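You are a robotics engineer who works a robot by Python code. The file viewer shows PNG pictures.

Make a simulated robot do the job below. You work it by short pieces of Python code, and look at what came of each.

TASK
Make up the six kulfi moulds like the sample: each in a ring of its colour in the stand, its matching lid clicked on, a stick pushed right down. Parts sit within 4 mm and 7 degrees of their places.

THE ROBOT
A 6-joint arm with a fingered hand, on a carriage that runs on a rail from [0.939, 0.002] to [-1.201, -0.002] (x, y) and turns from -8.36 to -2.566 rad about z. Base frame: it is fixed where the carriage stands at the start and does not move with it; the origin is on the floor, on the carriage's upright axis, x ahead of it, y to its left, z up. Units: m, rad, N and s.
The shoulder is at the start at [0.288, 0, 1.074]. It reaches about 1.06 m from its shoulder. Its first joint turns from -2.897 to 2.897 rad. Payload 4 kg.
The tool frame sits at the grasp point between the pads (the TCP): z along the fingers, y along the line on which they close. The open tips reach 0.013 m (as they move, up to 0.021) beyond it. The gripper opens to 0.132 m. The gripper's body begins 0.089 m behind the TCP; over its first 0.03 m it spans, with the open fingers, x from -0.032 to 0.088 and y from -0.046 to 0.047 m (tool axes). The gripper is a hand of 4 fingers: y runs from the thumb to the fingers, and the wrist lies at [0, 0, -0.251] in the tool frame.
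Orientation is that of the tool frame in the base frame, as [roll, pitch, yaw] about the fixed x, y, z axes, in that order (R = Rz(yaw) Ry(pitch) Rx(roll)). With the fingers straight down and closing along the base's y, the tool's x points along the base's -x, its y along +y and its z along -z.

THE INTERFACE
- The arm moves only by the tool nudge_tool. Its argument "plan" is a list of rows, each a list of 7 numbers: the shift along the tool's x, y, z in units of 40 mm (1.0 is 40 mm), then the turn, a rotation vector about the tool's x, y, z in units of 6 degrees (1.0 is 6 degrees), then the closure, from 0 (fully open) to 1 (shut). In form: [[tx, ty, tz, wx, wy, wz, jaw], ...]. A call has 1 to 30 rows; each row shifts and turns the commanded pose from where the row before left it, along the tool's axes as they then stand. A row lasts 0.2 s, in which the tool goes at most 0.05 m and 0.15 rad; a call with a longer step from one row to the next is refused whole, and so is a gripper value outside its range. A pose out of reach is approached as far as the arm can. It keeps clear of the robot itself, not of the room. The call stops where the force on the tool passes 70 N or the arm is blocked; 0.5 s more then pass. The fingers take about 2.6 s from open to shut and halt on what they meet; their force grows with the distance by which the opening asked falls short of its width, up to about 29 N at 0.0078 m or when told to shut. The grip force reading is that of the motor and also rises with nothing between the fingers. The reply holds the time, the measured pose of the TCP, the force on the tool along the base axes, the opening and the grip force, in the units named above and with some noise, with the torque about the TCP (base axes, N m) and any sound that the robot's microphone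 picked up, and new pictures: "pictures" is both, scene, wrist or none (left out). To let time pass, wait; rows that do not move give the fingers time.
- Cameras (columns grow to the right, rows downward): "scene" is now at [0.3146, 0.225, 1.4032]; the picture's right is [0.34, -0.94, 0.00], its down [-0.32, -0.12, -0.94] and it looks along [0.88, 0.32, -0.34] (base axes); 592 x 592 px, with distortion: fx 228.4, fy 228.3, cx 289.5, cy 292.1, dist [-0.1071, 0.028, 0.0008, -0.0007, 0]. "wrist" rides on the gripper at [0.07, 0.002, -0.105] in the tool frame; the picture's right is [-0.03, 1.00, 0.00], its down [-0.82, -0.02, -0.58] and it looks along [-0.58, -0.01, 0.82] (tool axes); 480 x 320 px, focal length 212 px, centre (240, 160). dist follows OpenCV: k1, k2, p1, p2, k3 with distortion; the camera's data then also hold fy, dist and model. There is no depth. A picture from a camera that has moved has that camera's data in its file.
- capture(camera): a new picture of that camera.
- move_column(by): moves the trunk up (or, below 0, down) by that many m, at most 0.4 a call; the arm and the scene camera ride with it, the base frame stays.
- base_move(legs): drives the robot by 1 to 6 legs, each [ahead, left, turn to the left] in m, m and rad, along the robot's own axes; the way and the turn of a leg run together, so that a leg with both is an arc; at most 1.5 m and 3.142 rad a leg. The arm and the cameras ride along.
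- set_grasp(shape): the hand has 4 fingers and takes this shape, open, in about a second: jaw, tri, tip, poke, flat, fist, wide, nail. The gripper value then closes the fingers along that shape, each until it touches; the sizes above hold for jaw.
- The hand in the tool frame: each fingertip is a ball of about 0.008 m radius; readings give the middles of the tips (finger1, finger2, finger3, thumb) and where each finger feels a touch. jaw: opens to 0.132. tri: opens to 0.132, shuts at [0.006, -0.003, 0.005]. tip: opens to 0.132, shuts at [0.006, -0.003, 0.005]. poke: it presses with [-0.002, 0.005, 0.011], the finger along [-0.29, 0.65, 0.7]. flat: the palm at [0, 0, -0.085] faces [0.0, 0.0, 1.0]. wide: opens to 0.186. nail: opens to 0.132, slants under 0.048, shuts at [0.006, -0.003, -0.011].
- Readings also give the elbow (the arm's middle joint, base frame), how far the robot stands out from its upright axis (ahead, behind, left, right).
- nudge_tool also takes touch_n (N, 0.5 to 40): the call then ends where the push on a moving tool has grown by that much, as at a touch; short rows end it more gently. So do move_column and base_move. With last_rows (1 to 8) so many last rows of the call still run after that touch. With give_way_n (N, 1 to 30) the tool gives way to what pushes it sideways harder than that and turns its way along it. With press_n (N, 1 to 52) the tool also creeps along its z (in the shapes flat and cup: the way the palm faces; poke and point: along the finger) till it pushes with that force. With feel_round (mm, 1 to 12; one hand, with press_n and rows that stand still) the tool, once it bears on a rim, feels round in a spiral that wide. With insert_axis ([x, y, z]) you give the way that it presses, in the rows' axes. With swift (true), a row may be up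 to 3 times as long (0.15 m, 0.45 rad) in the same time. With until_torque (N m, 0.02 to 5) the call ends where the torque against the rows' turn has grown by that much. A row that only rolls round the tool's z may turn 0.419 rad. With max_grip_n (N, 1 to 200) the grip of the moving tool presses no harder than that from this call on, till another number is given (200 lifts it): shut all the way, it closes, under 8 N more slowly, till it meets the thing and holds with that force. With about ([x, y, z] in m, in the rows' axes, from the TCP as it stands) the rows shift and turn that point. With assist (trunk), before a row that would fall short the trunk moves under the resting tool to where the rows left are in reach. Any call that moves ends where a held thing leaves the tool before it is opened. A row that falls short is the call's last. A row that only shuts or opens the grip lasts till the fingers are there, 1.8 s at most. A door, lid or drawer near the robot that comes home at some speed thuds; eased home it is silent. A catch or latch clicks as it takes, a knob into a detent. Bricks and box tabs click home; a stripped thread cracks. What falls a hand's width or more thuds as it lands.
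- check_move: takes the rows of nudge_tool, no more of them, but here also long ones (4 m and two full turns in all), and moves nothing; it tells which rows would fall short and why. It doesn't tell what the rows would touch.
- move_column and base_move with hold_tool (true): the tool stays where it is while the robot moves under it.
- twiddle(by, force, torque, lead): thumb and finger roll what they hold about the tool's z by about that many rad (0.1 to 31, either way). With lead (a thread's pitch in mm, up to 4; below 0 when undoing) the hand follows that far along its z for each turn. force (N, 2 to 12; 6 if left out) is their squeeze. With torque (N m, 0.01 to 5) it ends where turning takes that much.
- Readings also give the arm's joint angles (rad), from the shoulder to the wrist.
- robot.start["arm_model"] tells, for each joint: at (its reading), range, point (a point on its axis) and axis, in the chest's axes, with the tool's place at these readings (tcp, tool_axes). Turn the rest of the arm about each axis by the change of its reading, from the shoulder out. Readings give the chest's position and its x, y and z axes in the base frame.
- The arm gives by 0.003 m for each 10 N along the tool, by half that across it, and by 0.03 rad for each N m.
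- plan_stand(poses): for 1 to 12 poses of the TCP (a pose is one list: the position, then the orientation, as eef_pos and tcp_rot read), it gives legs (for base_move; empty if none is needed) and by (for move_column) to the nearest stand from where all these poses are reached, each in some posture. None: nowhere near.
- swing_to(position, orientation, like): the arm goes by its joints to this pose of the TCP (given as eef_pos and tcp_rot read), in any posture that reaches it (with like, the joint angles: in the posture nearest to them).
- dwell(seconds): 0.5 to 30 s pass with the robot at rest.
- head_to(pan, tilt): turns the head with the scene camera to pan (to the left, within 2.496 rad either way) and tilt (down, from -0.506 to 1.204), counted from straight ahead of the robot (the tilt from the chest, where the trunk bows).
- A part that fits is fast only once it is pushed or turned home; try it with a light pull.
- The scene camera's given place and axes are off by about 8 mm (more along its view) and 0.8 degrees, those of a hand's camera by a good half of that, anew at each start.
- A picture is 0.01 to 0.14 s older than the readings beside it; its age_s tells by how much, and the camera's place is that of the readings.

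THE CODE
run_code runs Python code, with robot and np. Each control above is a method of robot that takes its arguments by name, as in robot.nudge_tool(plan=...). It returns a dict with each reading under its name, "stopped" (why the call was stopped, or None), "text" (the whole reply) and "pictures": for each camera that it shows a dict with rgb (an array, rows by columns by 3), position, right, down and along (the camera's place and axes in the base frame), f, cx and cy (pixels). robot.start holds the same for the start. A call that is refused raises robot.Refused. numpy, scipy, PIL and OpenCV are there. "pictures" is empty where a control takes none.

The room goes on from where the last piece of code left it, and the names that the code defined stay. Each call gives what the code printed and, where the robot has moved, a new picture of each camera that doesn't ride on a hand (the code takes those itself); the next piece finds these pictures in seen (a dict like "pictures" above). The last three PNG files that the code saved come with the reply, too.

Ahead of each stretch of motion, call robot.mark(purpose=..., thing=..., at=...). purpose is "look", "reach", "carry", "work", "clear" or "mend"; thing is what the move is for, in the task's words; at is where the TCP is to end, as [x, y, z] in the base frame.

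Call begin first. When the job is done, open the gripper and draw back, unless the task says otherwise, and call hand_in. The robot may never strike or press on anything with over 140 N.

Request:
begin()

```text
The code runs in /workdir/runs/start0.
clock: 0.0
eef_pos: [0.1259, 0.3523, 1.1768]
tcp_rot: [3.141, 0.0, 3.14]
force: [0.2, 0.5, 0.8]
moment: [-0.01, 0.0, 0.02]
width: 0.1318
grip_force: 0.1
shape: jaw
fingertips: [[0.018, 0.074, 0.0052], [-0.018, 0.0736, 0.0056], [-0.0191, -0.0736, 0.0048], [0.018, -0.074, 0.0052]]
joint angles: [-2.002, -0.054, 0.0, 1.92, 0.0, 1.276, 0.431]
elbow: [0.2781, 0.0142, 1.5004]
trunk travel left (down, up): [-0.39, 0.239]
robot x, y, heading: [0.0013, -0.0037, 0.002]
stands out: [1.17, 1.431, 0.436, 0.238]
chest position: [0.2877, 0.0007, 1.0734]
chest axes: [[1.0, 0.0, 0.0], [0.0, 1.0, 0.0], [0.0, 0.0, 1.0]]
head pan, tilt: [0.347, 0.351]
at 0 s; pictures: scene
```

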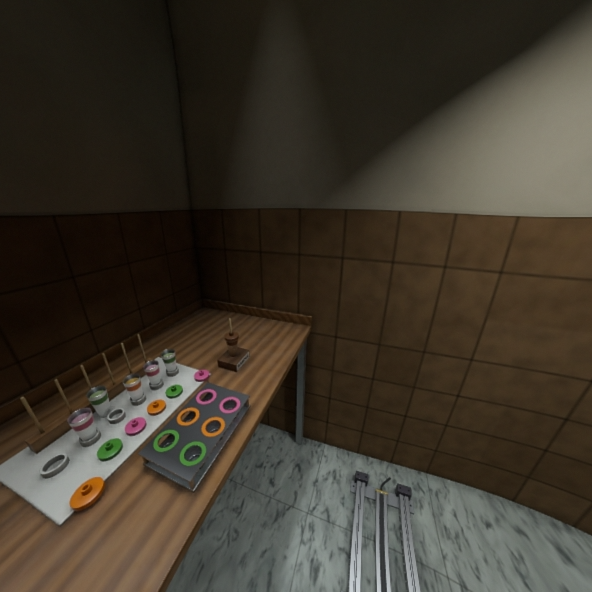

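```python
import numpy as np, json
from PIL import Image
s=robot.start
for k,v in s.items():
    if k=='pictures':
        for c,d in v.items():
            print(c,{kk:(vv if kk!='rgb' else vv.shape) for kk,vv in d.items()})
    else: print(k,':',v)
print([a for a in dir(robot) if not a.startswith('_')])
im=Image.fromarray(s['pictures']['scene']['rgb'])
im.crop((0,290,300,550)).resize((1200,1040),Image.LANCZOS).save('a.png')
r=robot.capture(camera='wrist')
print(r['text'])
for c,d in r['pictures'].items():
    print(c,{kk:(vv if kk!='rgb' else vv.shape) for kk,vv in d.items()})
Image.fromarray(r['pictures']['wrist']['rgb']).resize((960,640),Image.LANCZOS).save('w.png')
```

```text
stopped : None
text : clock: 0.0
eef_pos: [0.1259, 0.3523, 1.1768]
tcp_rot: [3.141, 0.0, 3.14]
force: [0.2, 0.5, 0.8]
moment: [-0.01, 0.0, 0.02]
width: 0.1318
grip_force: 0.1
shape: jaw
fingertips: [[0.018, 0.074, 0.0052], [-0.018, 0.0736, 0.0056], [-0.0191, -0.0736, 0.0048], [0.018, -0.074, 0.0052]]
joint angles: [-2.002, -0.054, 0.0, 1.92, 0.0, 1.276, 0.431]
elbow: [0.2781, 0.0142, 1.5004]
trunk travel left (down, up): [-0.39, 0.239]
robot x, y, heading: [0.0013, -0.0037, 0.002]
stands out: [1.17, 1.431, 0.436, 0.238]
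chest position: [0.2877, 0.0007, 1.0734]
chest axes: [[1.0, 0.0, 0.0], [0.0, 1.0, 0.0], [0.0, 0.0, 1.0]]
head pan, tilt: [0.347, 0.351]
clock : 0.0
eef_pos : [0.1259, 0.3523, 1.1768]
tcp_rot : [3.141, 0.0, 3.14]
force : [0.2, 0.5, 0.8]
moment : [-0.01, 0.0, 0.02]
width : 0.1318
grip_force : 0.1
shape : jaw
fingertips : [[0.018, 0.074, 0.0052], [-0.018, 0.0736, 0.0056], [-0.0191, -0.0736, 0.0048], [0.018, -0.074, 0.0052]]
joint angles : [-2.002, -0.054, 0.0, 1.92, 0.0, 1.276, 0.431]
elbow : [0.2781, 0.0142, 1.5004]
trunk travel left (down, up) : [-0.39, 0.239]
robot x, y, heading : [0.0013, -0.0037, 0.002]
stands out : [1.17, 1.431, 0.436, 0.238]
chest position : [0.2877, 0.0007, 1.0734]
chest axes : [[1.0, 0.0, 0.0], [0.0, 1.0, 0.0], [0.0, 0.0, 1.0]]
head pan, tilt : [0.347, 0.351]
scene {'position': array([0.3146, 0.225 , 1.4032]), 'right': array([ 0.3397, -0.9405,  0.    ]), 'down': array([-0.3225, -0.1165, -0.9394]), 'along': array([ 0.8835,  0.3191, -0.3429]), 'f': 228.4, 'cx': 289.5, 'cy': 292.1, 'fy': 228.3, 'dist': array([-0.1071,  0.028 ,  0.0008, -0.0007,  0.    ]), 'model': 'radial', 'age_s': 0.029, 'rgb': (592, 592, 3)}
wrist {'position': array([0.0551, 0.3561, 1.2818]), 'right': array([ 2.580e-02,  9.997e-01, -9.000e-04]), 'down': array([ 0.8156, -0.0206,  0.5781]), 'along': array([ 0.5779, -0.0156, -0.8159]), 'f': 211.9, 'cx': 240.0, 'cy': 160.0, 'age_s': 0.025, 'rgb': (320, 480, 3)}
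arm_model : {'at': [-2.00207, -0.05445, 0.0, 1.92056, 0.0, 1.27566, 0.43127], 'range': [[-2.86234, 2.86234], [-1.46608, 2.05949], [0.0, 0.0], [0.03491, 2.56563], [-2.86234, 2.86234], [-2.00713, 2.00713], [-3.00197, 3.00197]], 'point': [[0.0, 0.0, -0.1625], [0.0, 0.0, 0.0], [0.0029, -0.0063, 0.127], [-0.0071, 0.0153, 0.4256], [-0.06, 0.1305, 0.4289], [-0.1623, 0.3527, 0.3545], [-0.1623, 0.3527, 0.2845]], 'axis': [[0.0, 0.0, -1.0], [-0.9085, -0.418, 0.0], [0.0, 0.0, 0.0], [-0.9085, -0.418, 0.0], [-0.3999, 0.8692, -0.2909], [-0.9084, -0.418, 0.0], [0.0, 0.0, -1.0]], 'slides': [False, False, False, False, False, False, False], 'tcp': [-0.1623, 0.3527, 0.1031], 'tool_axes': [[-1.0, 0.0, 0.0], [0.0, 1.0, 0.0], [0.0, 0.0, -1.0]]}
['Refused', 'start']
taken
wrist {'position': array([0.0551, 0.3561, 1.2818]), 'right': array([ 2.580e-02,  9.997e-01, -9.000e-04]), 'down': array([ 0.8156, -0.0206,  0.5781]), 'along': array([ 0.5779, -0.0156, -0.8159]), 'f': 211.9, 'cx': 240.0, 'cy': 160.0, 'age_s': 0.025, 'rgb': (320, 480, 3)}
at 0 s; pictures: a.png, w.png
```

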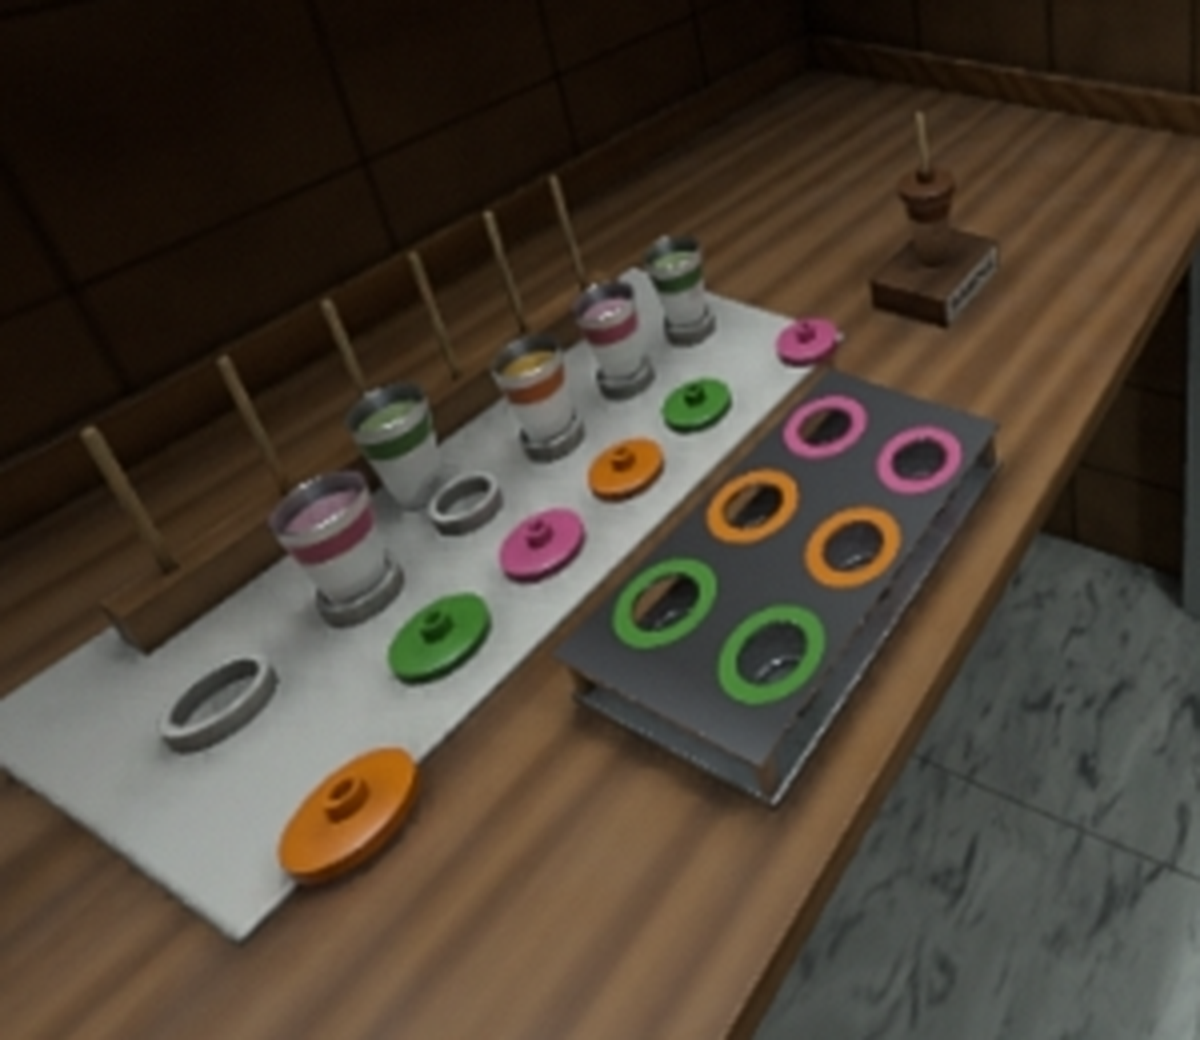

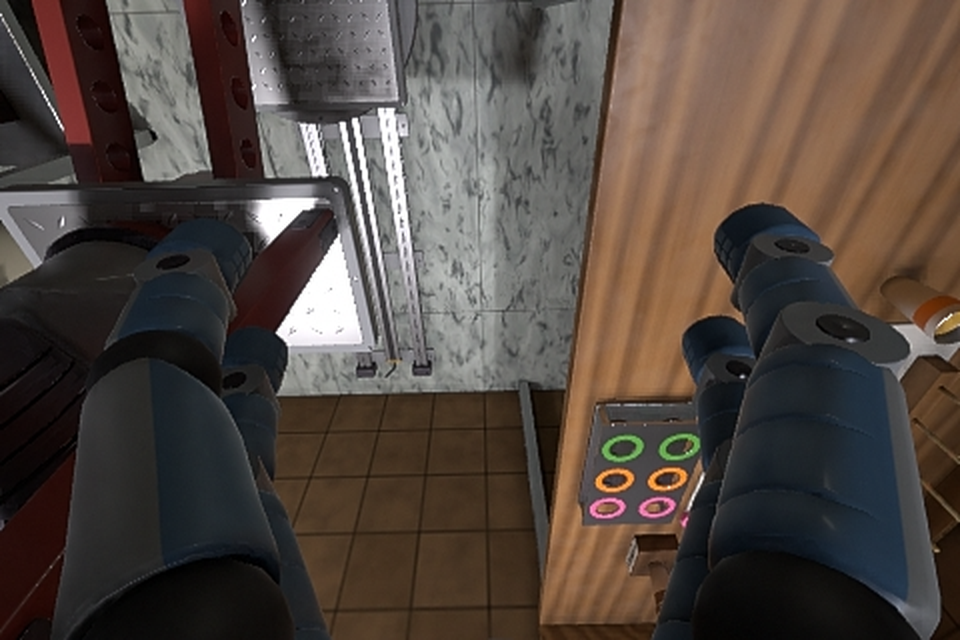

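```python
import cv2
from scipy.spatial.transform import Rotation as Rot
PICS={}
PICS['s0']=robot.start['pictures']['scene']; PICS['w0']=robot.start['pictures']['wrist']
def ray(c,u,v):
    if 'dist' in c and c['dist'] is not None:
        K=np.array([[c['f'],0,c['cx']],[0,c.get('fy',c['f']),c['cy']],[0,0,1]])
        p=cv2.undistortPointsIter(np.array([[[u,v]]],float),K,np.array(c['dist'],float),None,None,(3,100,1e-10))[0,0]
    else: p=[(u-c['cx'])/c['f'],(v-c['cy'])/c['f']]
    d=np.array(c['along'])+p[0]*np.array(c['right'])+p[1]*np.array(c['down'])
    return np.array(c['position'],float),d/np.linalg.norm(d)
def onz(c,u,v,z):
    o,d=ray(c,u,v); return o+d*(z-o[2])/d[2]
def proj(c,P):
    P=np.atleast_2d(P)-np.array(c['position'])
    x=P@c['right']/(P@c['along']); y=P@c['down']/(P@c['along'])
    if 'dist' in c and c['dist'] is not None:
        k1,k2,p1,p2,k3=c['dist']; r2=x*x+y*y; s=1+k1*r2+k2*r2**2+k3*r2**3
        x,y=x*s+2*p1*x*y+p2*(r2+2*x*x), y*s+p1*(r2+2*y*y)+2*p2*x*y
    return np.stack([c['cx']+c['f']*x,c['cy']+c.get('fy',c['f'])*y],-1)
def tri(obs):
    A=np.zeros((3,3));b=np.zeros(3)
    for c,u,v in obs:
        o,d=ray(c,u,v);M=np.eye(3)-np.outer(d,d);A+=M;b+=M@o
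    P=np.linalg.solve(A,b)
    return P,[np.round(proj(c,P)[0]-[u,v],1) for c,u,v in obs]
print(tri([(PICS['s0'],771/4-.5,290+654/4-.5),(PICS['w0'],622/2-.5,448/2-.5)]))
print(tri([(PICS['s0'],919/4-.5,290+459/4-.5),(PICS['w0'],607/2-.5,508/2-.5)]))
print(tri([(PICS['s0'],665/4-.5,290+603/4-.5),(PICS['w0'],680/2-.5,446/2-.5)]))
robot.mark(purpose='look',thing='moulds, lids, sticks and stand',at=[0.1259,0.3523,1.1768])
r=robot.head_to(pan=1.2,tilt=0.85)
print(r['text'])
PICS['s1']=r['pictures']['scene']
print({k:v for k,v in PICS['s1'].items() if k!='rgb'})
Image.fromarray(PICS['s1']['rgb']).resize((1184,1184),Image.LANCZOS).save('a.png')
```

```text
(array([0.54738472, 0.54026059, 0.90086221]), [array([0., 0.]), array([ 0., -0.])])
(array([0.70117401, 0.54255392, 0.8985776 ]), [array([0.1, 0.1]), array([0.1, 0. ])])
(array([0.54924133, 0.62263147, 0.897732  ]), [array([0.1, 0.1]), array([0.1, 0. ])])
clock: 1.1
eef_pos: [0.1259, 0.3523, 1.1769]
tcp_rot: [3.141, 0.0, 3.14]
force: [-0.3, 0.3, -0.2]
moment: [0.03, -0.01, 0.0]
width: 0.1318
grip_force: 0.0
shape: jaw
fingertips: [[0.018, 0.074, 0.0052], [-0.018, 0.0736, 0.0056], [-0.0191, -0.0736, 0.0048], [0.018, -0.074, 0.0052]]
joint angles: [-2.002, -0.054, 0.0, 1.92, 0.0, 1.276, 0.431]
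elbow: [0.2781, 0.0142, 1.5004]
trunk travel left (down, up): [-0.39, 0.239]
robot x, y, heading: [0.0013, -0.0037, 0.002]
stands out: [1.17, 1.431, 0.436, 0.238]
chest position: [0.2877, 0.0007, 1.0734]
chest axes: [[1.0, 0.0, 0.0], [0.0, 1.0, 0.0], [0.0, 0.0, 1.0]]
head pan, tilt: [0.435, 0.403]
cut short: leg 1
{'position': array([0.3105, 0.2331, 1.3978]), 'right': array([ 0.4214, -0.9069,  0.    ]), 'down': array([-0.3554, -0.1651, -0.92  ]), 'along': array([ 0.8344,  0.3877, -0.3918]), 'f': 228.4, 'cx': 289.5, 'cy': 292.1, 'fy': 228.3, 'dist': array([-0.1071,  0.028 ,  0.0008, -0.0007,  0.    ]), 'model': 'radial', 'age_s': 0.05}
at 1 s; pictures: scene, a.png
```

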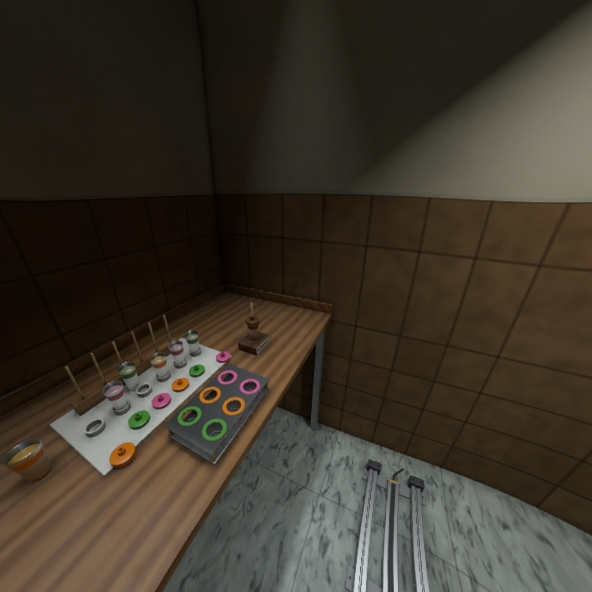

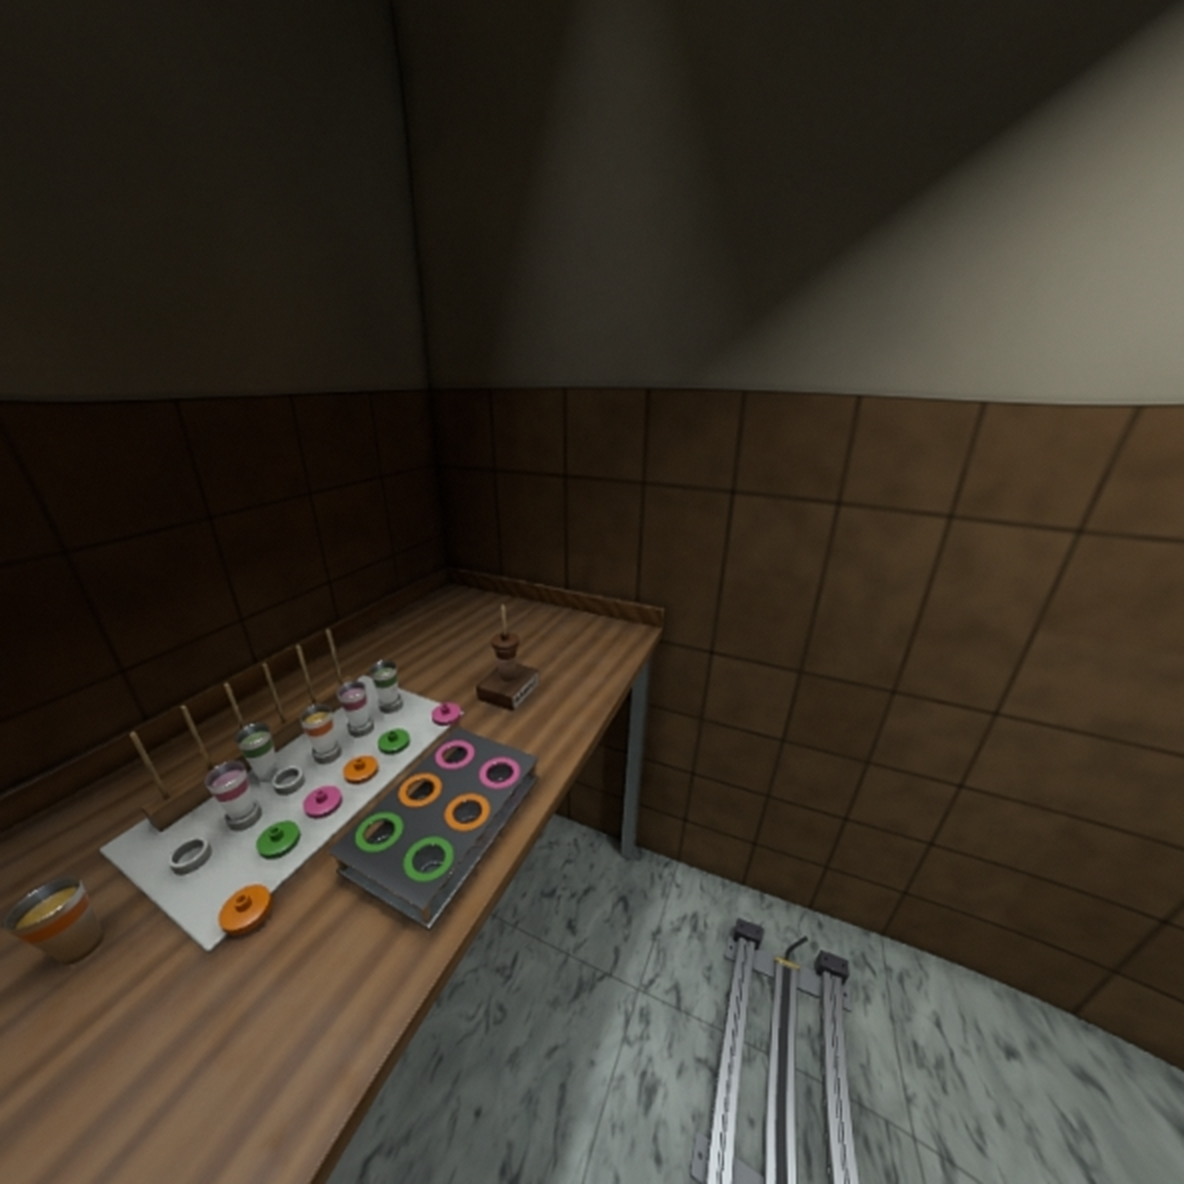

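```python
print({k:v for k,v in seen['scene'].items() if k!='rgb'})
def grab(cam,n=4):
    ims=[];
    for i in range(n):
        c=robot.capture(camera=cam)['pictures'][cam]; ims.append(c['rgb'].astype(float))
    c=dict(c); c['rgb']=np.clip(np.mean(ims,0),0,255).round().astype(np.uint8); return c
PICS['s1']=grab('scene',8)
print({k:v for k,v in PICS['s1'].items() if k!='rgb'})
PICS['w1']=grab('wrist',4)
def show(c,box=None,sc=4,name='a.png',gamma=1.0,pts=None):
    a=c['rgb']
    if gamma!=1: a=(255*(a/255.)**gamma).astype(np.uint8)
    im=Image.fromarray(a)
    if box is None: box=(0,0,im.width,im.height)
    im=im.crop(box); im=im.resize((int(im.width*sc),int(im.height*sc)),Image.BICUBIC)
    if pts is not None:
        from PIL import ImageDraw
        d=ImageDraw.Draw(im)
        for p in pts:
            x=(p[0]+.5-box[0])*sc;y=(p[1]+.5-box[1])*sc
            d.ellipse((x-1,y-1,x+1,y+1),fill=(255,255,0))
    im.save(name)
show(PICS['s1'],(0,290,280,490),5,'a.png',0.7)
show(PICS['w1'],(270,110,480,320),5,'w.png',0.8)
```

```text
{'position': array([0.3105, 0.2331, 1.3978]), 'right': array([ 0.4214, -0.9069,  0.    ]), 'down': array([-0.3554, -0.1651, -0.92  ]), 'along': array([ 0.8344,  0.3877, -0.3918]), 'f': 228.4, 'cx': 289.5, 'cy': 292.1, 'fy': 228.3, 'dist': array([-0.1071,  0.028 ,  0.0008, -0.0007,  0.    ]), 'model': 'radial', 'age_s': 0.05}
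{'position': array([0.3105, 0.2331, 1.3978]), 'right': array([ 0.4214, -0.9069,  0.    ]), 'down': array([-0.3554, -0.1651, -0.92  ]), 'along': array([ 0.8344,  0.3877, -0.3918]), 'f': 228.4, 'cx': 289.5, 'cy': 292.1, 'fy': 228.3, 'dist': array([-0.1071,  0.028 ,  0.0008, -0.0007,  0.    ]), 'model': 'radial', 'age_s': 0.05}
at 1 s; pictures: a.png, w.png
```

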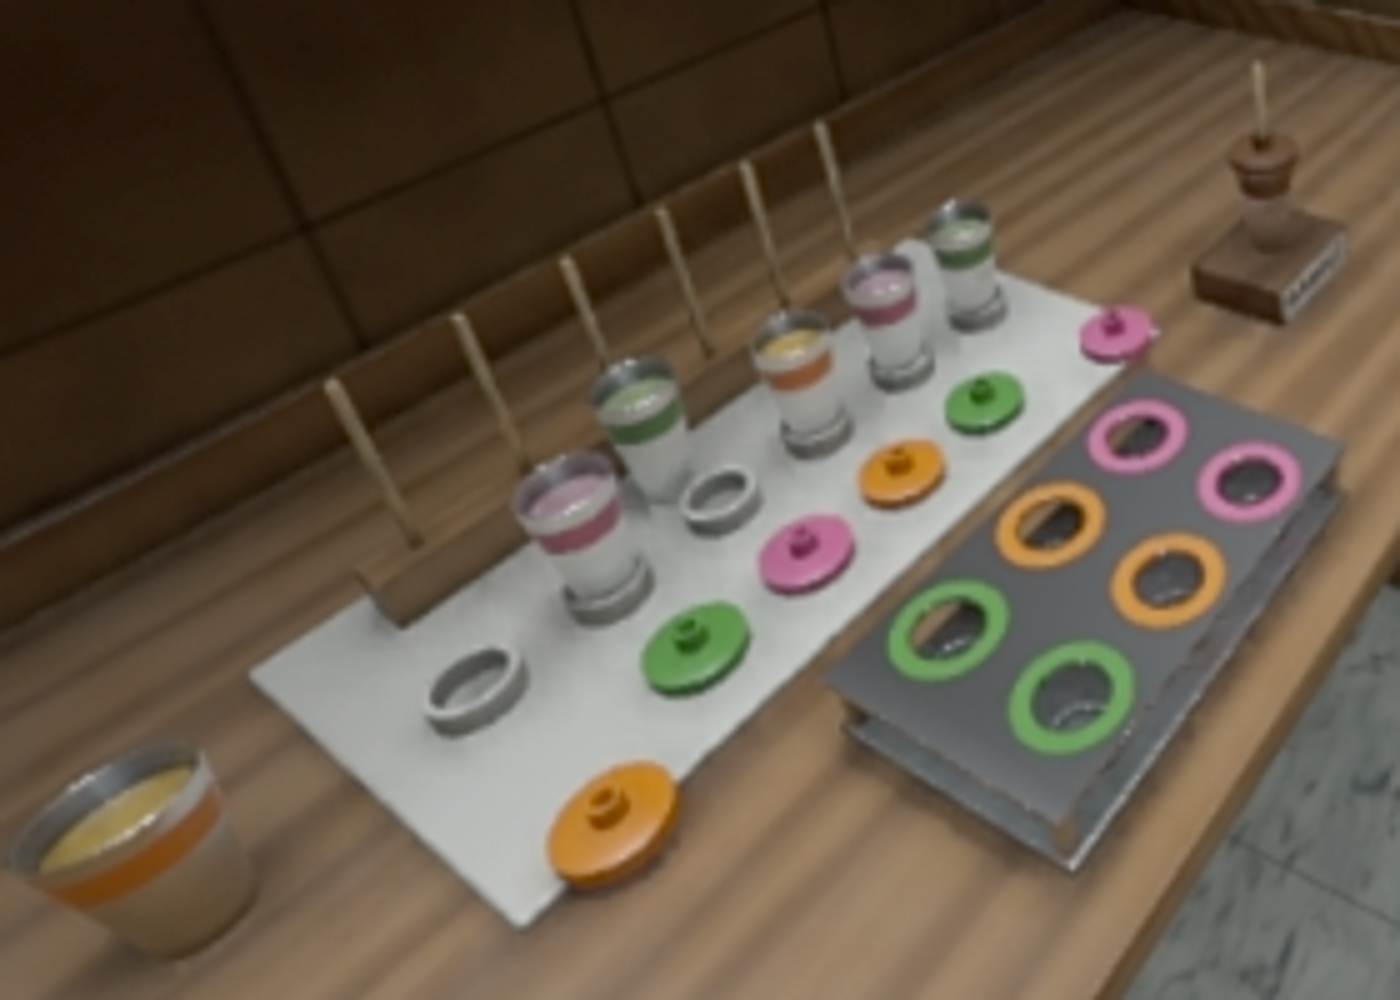

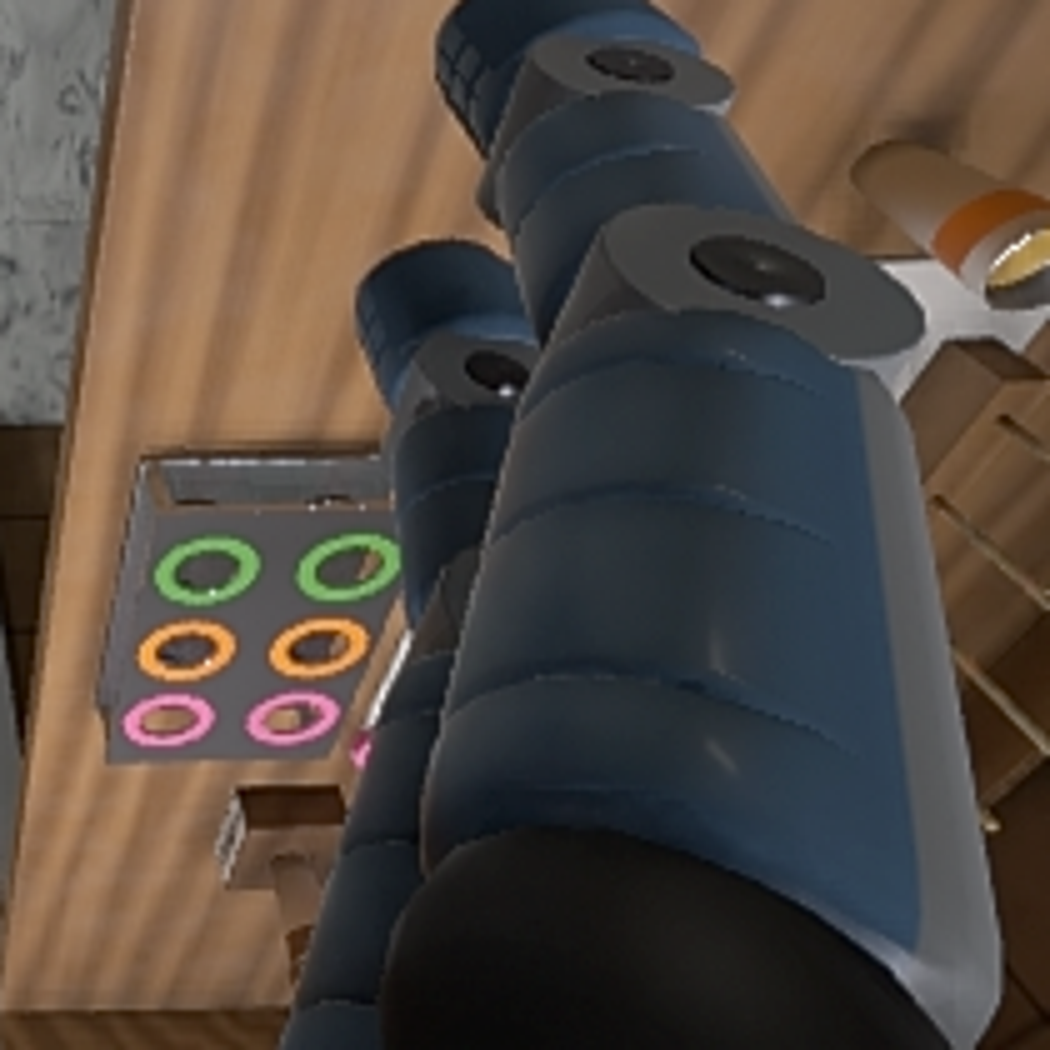

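```python
S=lambda x,y:(PICS['s1'],x/5-.5,290+y/5-.5)
W=lambda x,y:(PICS['w1'],270+x/5-.5,110+y/5-.5)
np.set_printoptions(precision=4,suppress=True,linewidth=150)
print('base corner',tri([S(1075,868),W(138,458)]))
print('top corner',tri([S(1062,820),W(157,513)]))
print('top far corner',tri([S(1342,442),W(107,762)]))
for n,a,b in [('G near',(1072,697),(206,570)),('G far',(948,630),(350,568)),('O near',(1168,580),(187,650)),('O far',(1050,524),(320,648)),('P near',(1249,482),(169,720)),('P far',(1137,436),(293,718))]:
    print(n,tri([S(*a),W(*b)]))
print('mould O base',tri([S(185,900),W(895,180)]))
print('sample block',tri([S(1283,320),W(238,785)]),tri([S(1283,290),W(245,828)]))
print('stick1 base',tri([S(418,545),W(1002,417)]), tri([S(527,468),W(935,500)]))
print('block',tri([S(402,627),W(945,342)]))
zt=0.85
for n,a in [('lidO1',(614,820)),('lidG1',(696,645)),('lidP1',(806,552)),('lidO2',(902,470)),('lidG2',(985,400)),('lidP2',(1116,333)),('ring1',(476,690)),('ringP1',(608,590)),('ring3',(720,500)),('ringO2',(816,430)),('ringP2',(902,367)),('ringG2',(977,310)),('mG1',(665,480)),('mO1',(185,900))]:
    print(n,onz(*S(*a),zt+0.005))
```

```text
base corner (array([0.5034, 0.5072, 0.8577]), [array([0.1, 0.2]), array([0.2, 0.1])])
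top corner (array([0.503 , 0.5073, 0.8972]), [array([-0.3, -0.4]), array([-0.3, -0.2])])
top far corner (array([0.7541, 0.5101, 0.897 ]), [array([0.1, 0.1]), array([0.1, 0.1])])
G near (array([0.5501, 0.5416, 0.8987]), [array([-0.1, -0.1]), array([-0.1, -0.1])])
G far (array([0.5498, 0.6219, 0.8993]), [array([-0., -0.]), array([-0., -0.])])
O near (array([0.6265, 0.5429, 0.8978]), [array([-0.1, -0.1]), array([-0.1, -0.1])])
O far (array([0.6269, 0.6236, 0.8981]), [array([0.1, 0.1]), array([0.1, 0.1])])
P near (array([0.7037, 0.5437, 0.8968]), [array([-0.1, -0.1]), array([-0.1, -0.1])])
P far (array([0.704 , 0.6243, 0.897 ]), [array([0.1, 0.1]), array([0.2, 0.1])])
mould O base (array([0.3163, 0.8219, 0.8777]), [array([1.6, 2. ]), array([3.1, 1. ])])
sample block (array([0.8935, 0.6422, 0.8422]), [array([0.5, 0.6]), array([0.7, 0.5])]) (array([0.8847, 0.6344, 0.8793]), [array([0.4, 0.5]), array([0.6, 0.4])])
stick1 base (array([0.4482, 0.9301, 0.8942]), [array([0.8, 0.9]), array([1.8, 0.7])]) (array([0.5093, 0.9311, 0.896 ]), [array([1. , 1.2]), array([2.3, 1. ])])
block (array([0.4232, 0.9126, 0.8653]), [array([1. , 1.1]), array([2.1, 0.8])])
lidO1 [0.4196 0.7184 0.855 ]
lidG1 [0.4983 0.7724 0.855 ]
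lidP1 [0.5703 0.7727 0.855 ]
lidO2 [0.6442 0.7737 0.855 ]
lidG2 [0.7173 0.7739 0.855 ]
lidP2 [0.8151 0.7397 0.855 ]
ring1 [0.4251 0.8521 0.855 ]
ringP1 [0.4964 0.8524 0.855 ]
ring3 [0.5715 0.8565 0.855 ]
ringO2 [0.6424 0.8548 0.855 ]
ringP2 [0.715  0.8534 0.855 ]
ringG2 [0.7886 0.8539 0.855 ]
mG1 [0.565  0.9042 0.855 ]
mO1 [0.3168 0.8564 0.855 ]
at 1 s; pictures: none, as the robot has not moved
```

```python
for z in (0.75,0.8,0.85,0.9):
    print(z,[onz(PICS['w0'],u/2,v/2,z)[:2] for u,v in [(340,178),(385,345),(0,190)]])
print('table edge',[onz(PICS['w0'],u/2,v/2,0.85)[:2] for u,v in [(622,0),(570,390),(540,622)]])
# sticks and mould tops
def height(c,uv,xy):
    o,d=ray(c,*uv); t=np.dot(np.array(xy)-o[:2],d[:2])/np.dot(d[:2],d[:2]); return o+t*d
b=onz(*S(418,545),0.885);print(b,height(PICS['s1'],S(333,383)[1:],b[:2]))
for p in [(527,468),(711,355),(786,305),(853,250)]: print(onz(*S(*p),0.885))
print('mould top',height(PICS['s1'],S(567,492)[1:],(0.4964,0.8524)),height(PICS['s1'],S(793,340)[1:],(0.6424,0.8548)))
print('mould dia',np.linalg.norm(onz(*S(514,500),0.93)-onz(*S(620,480),0.93)))
print('lid dia',np.linalg.norm(onz(*S(642,660),0.857)-onz(*S(750,630),0.857)))
poses=[[0.317,0.856,0.92,np.pi,0,np.pi],[0.79,0.854,0.92,np.pi,0,np.pi],[0.55,0.542,0.93,np.pi,0,np.pi],[0.704,0.542,1.1,np.pi,0,np.pi],[0.448,0.95,1.06,np.pi,0,np.pi],[0.78,0.95,1.06,np.pi,0,np.pi],[0.42,0.718,0.86,np.pi,0,np.pi]]
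r=robot.plan_stand(poses=poses);print(r)
show(PICS['w1'],(0,0,300,220),4,'w.png',0.7)
```

```text
0.75 [array([0.2111, 0.1775]), array([0.4771, 0.1922]), array([ 0.2151, -0.2557])]
0.8 [array([0.1964, 0.1943]), array([0.4374, 0.2076]), array([ 0.2   , -0.1982])]
0.85 [array([0.1818, 0.2111]), array([0.3978, 0.223 ]), array([ 0.185 , -0.1407])]
0.9 [array([0.1671, 0.2279]), array([0.3581, 0.2384]), array([ 0.17  , -0.0832])]
table edge [array([0.045 , 0.4715]), array([0.4854, 0.4719]), array([1.2976, 0.475 ])]
[0.4513 0.9486 0.885 ] [0.4513 0.9486 1.0032]
[0.5151 0.9548 0.885 ]
[0.6383 0.9502 0.885 ]
[0.7009 0.9523 0.885 ]
[0.7728 0.9662 0.885 ]
mould top [0.4979 0.8519 0.9302] [0.645  0.8534 0.9293]
mould dia 0.05351120666082894
lid dia 0.05392117509735649
{'stopped': None, 'text': 'legs: [[0.4484, 0.0007, 0.0], [0.0, 0.0, 1.047]]\nby: 0.0', 'legs': [[0.4484, 0.0007, 0.0], [0.0, 0.0, 1.047]], 'by': 0.0, 'pictures': {}}
at 1 s; pictures: scene, w.png
```

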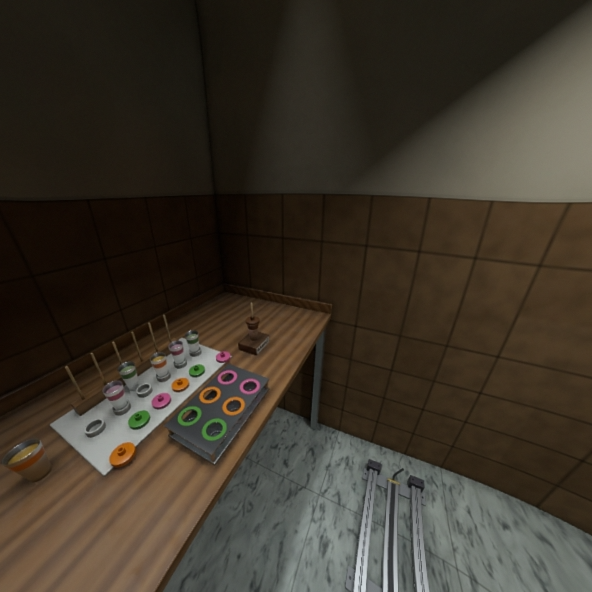

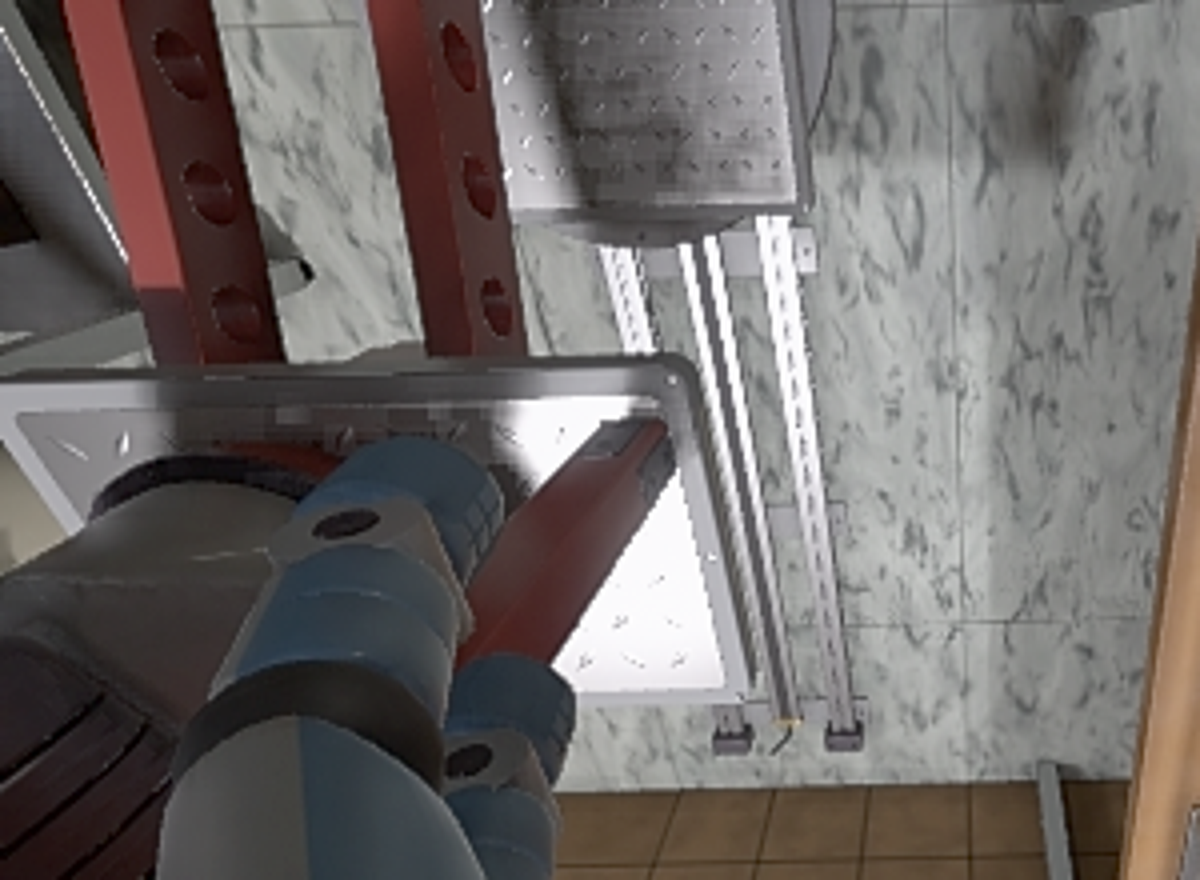

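```python
robot.mark(purpose='reach',thing='the kulfi moulds',at=[0.229,0.327,1.177])
r=robot.base_move(legs=[[0.41,0,0],[0,0,0.85]])
print(r['text']); LAST=r
PICS['s2']=grab('scene',6)
PICS['w2']=grab('wrist',3)
print({k:v for k,v in PICS['s2'].items() if k!='rgb'})
show(PICS['s2'],None,2,'a.png',0.7)
show(PICS['w2'],None,2,'w.png',0.8)
```

```text
clock: 5.8
eef_pos: [0.2297, 0.3298, 1.1778]
tcp_rot: [3.14, 0.001, -2.297]
force: [0.3, -0.2, 0.7]
moment: [0.0, -0.01, 0.01]
width: 0.1318
grip_force: 0.0
shape: jaw
fingertips: [[0.018, 0.074, 0.0052], [-0.018, 0.0736, 0.0056], [-0.0191, -0.0736, 0.0048], [0.018, -0.074, 0.0052]]
joint angles: [-2.002, -0.054, 0.0, 1.92, 0.0, 1.276, 0.431]
elbow: [0.5836, 0.2186, 1.4976]
trunk travel left (down, up): [-0.39, 0.239]
robot x, y, heading: [0.4089, 0.0006, 0.847]
stands out: [0.602, 1.32, 1.462, 0.655]
chest position: [0.6008, 0.2166, 1.074]
chest axes: [[0.663, 0.7486, 0.0], [-0.7486, 0.663, 0.0], [0.0, 0.0, 1.0]]
head pan, tilt: [0.435, 0.403]
{'position': array([0.441 , 0.3877, 1.3978]), 'right': array([ 0.9583, -0.2858,  0.    ]), 'down': array([-0.112 , -0.3755, -0.92  ]), 'along': array([ 0.263 ,  0.8816, -0.3919]), 'f': 228.4, 'cx': 289.5, 'cy': 292.1, 'fy': 228.3, 'dist': array([-0.1071,  0.028 ,  0.0008, -0.0007,  0.    ]), 'model': 'radial', 'age_s': 0.05}
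at 6 s; pictures: scene, a.png, w.png
```

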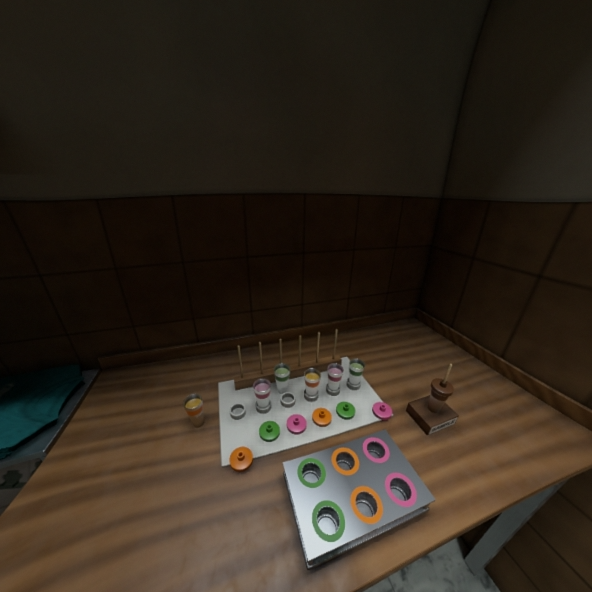

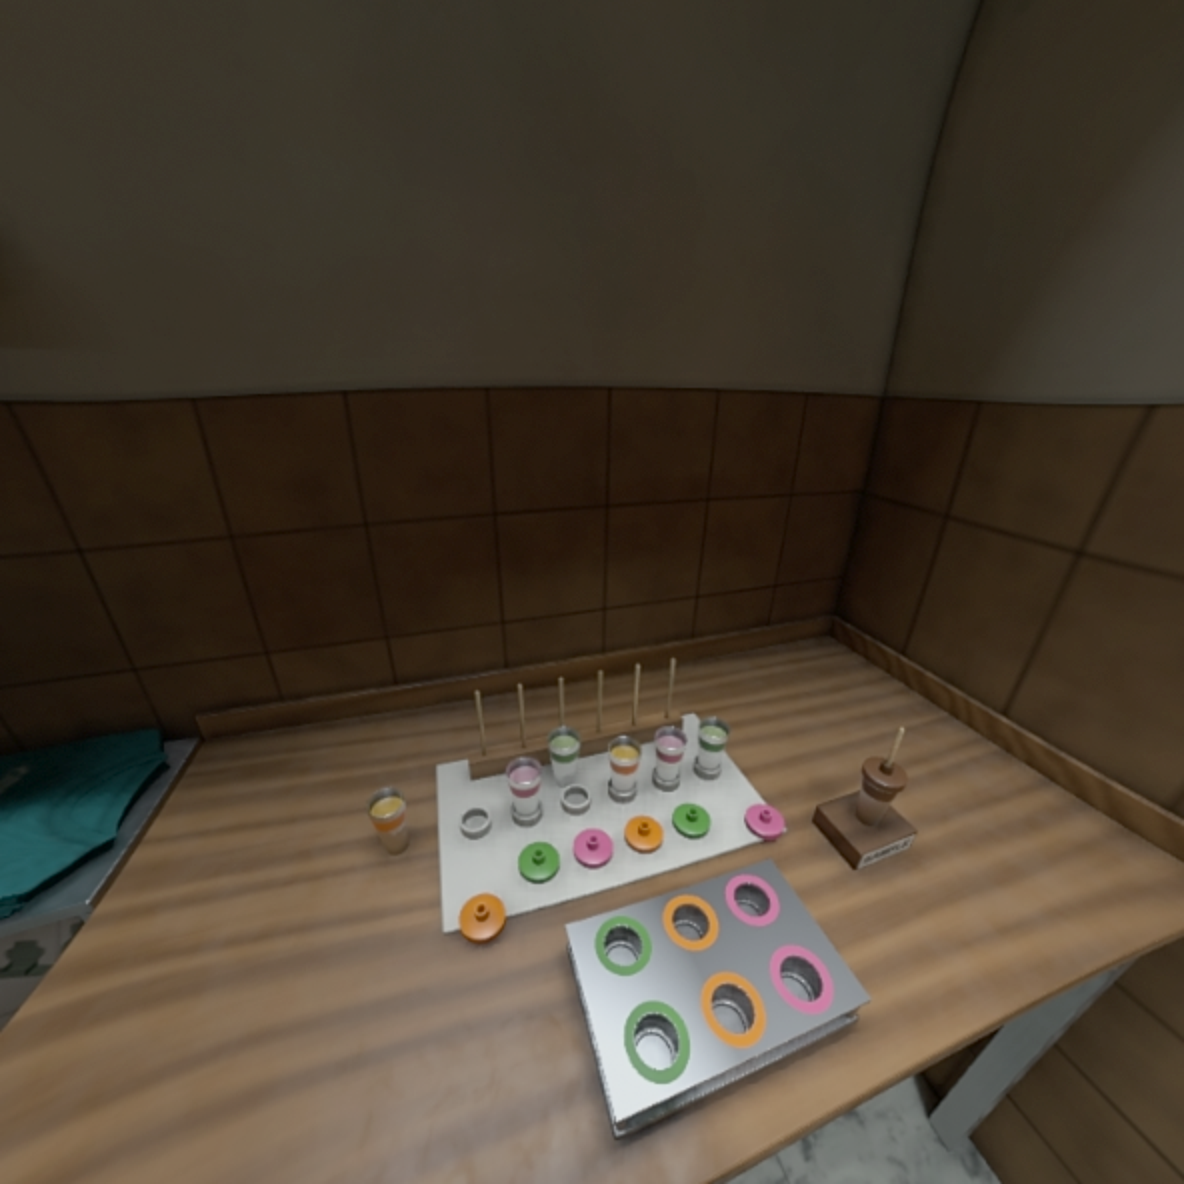

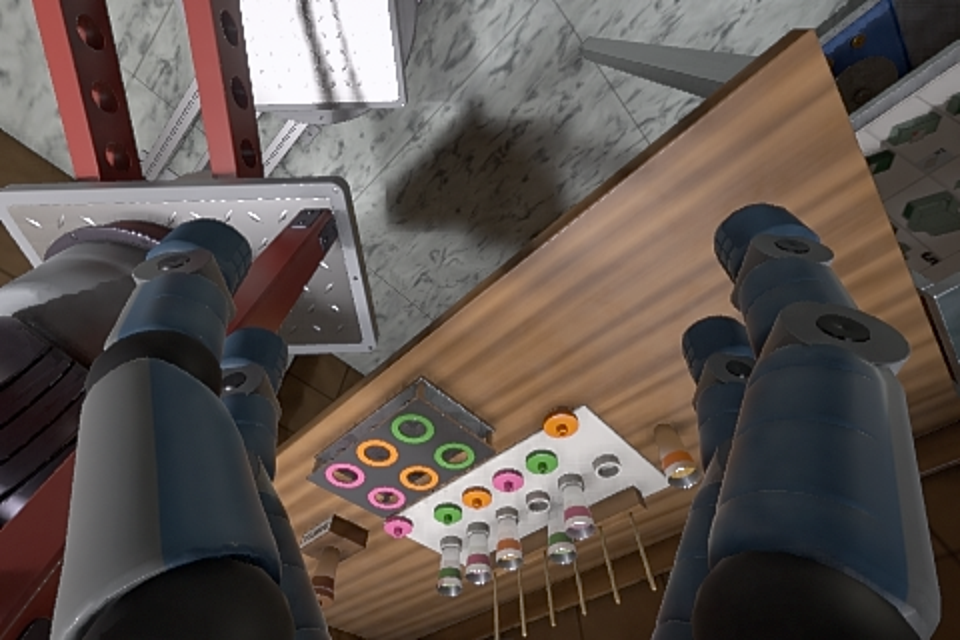

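```python
show(PICS['s2'],(170,315,470,575),5,'a.png',0.75)
show(PICS['w2'],(140,180,370,320),6,'w.png',0.8)
```

```text
at 6 s; pictures: a.png, w.png
```

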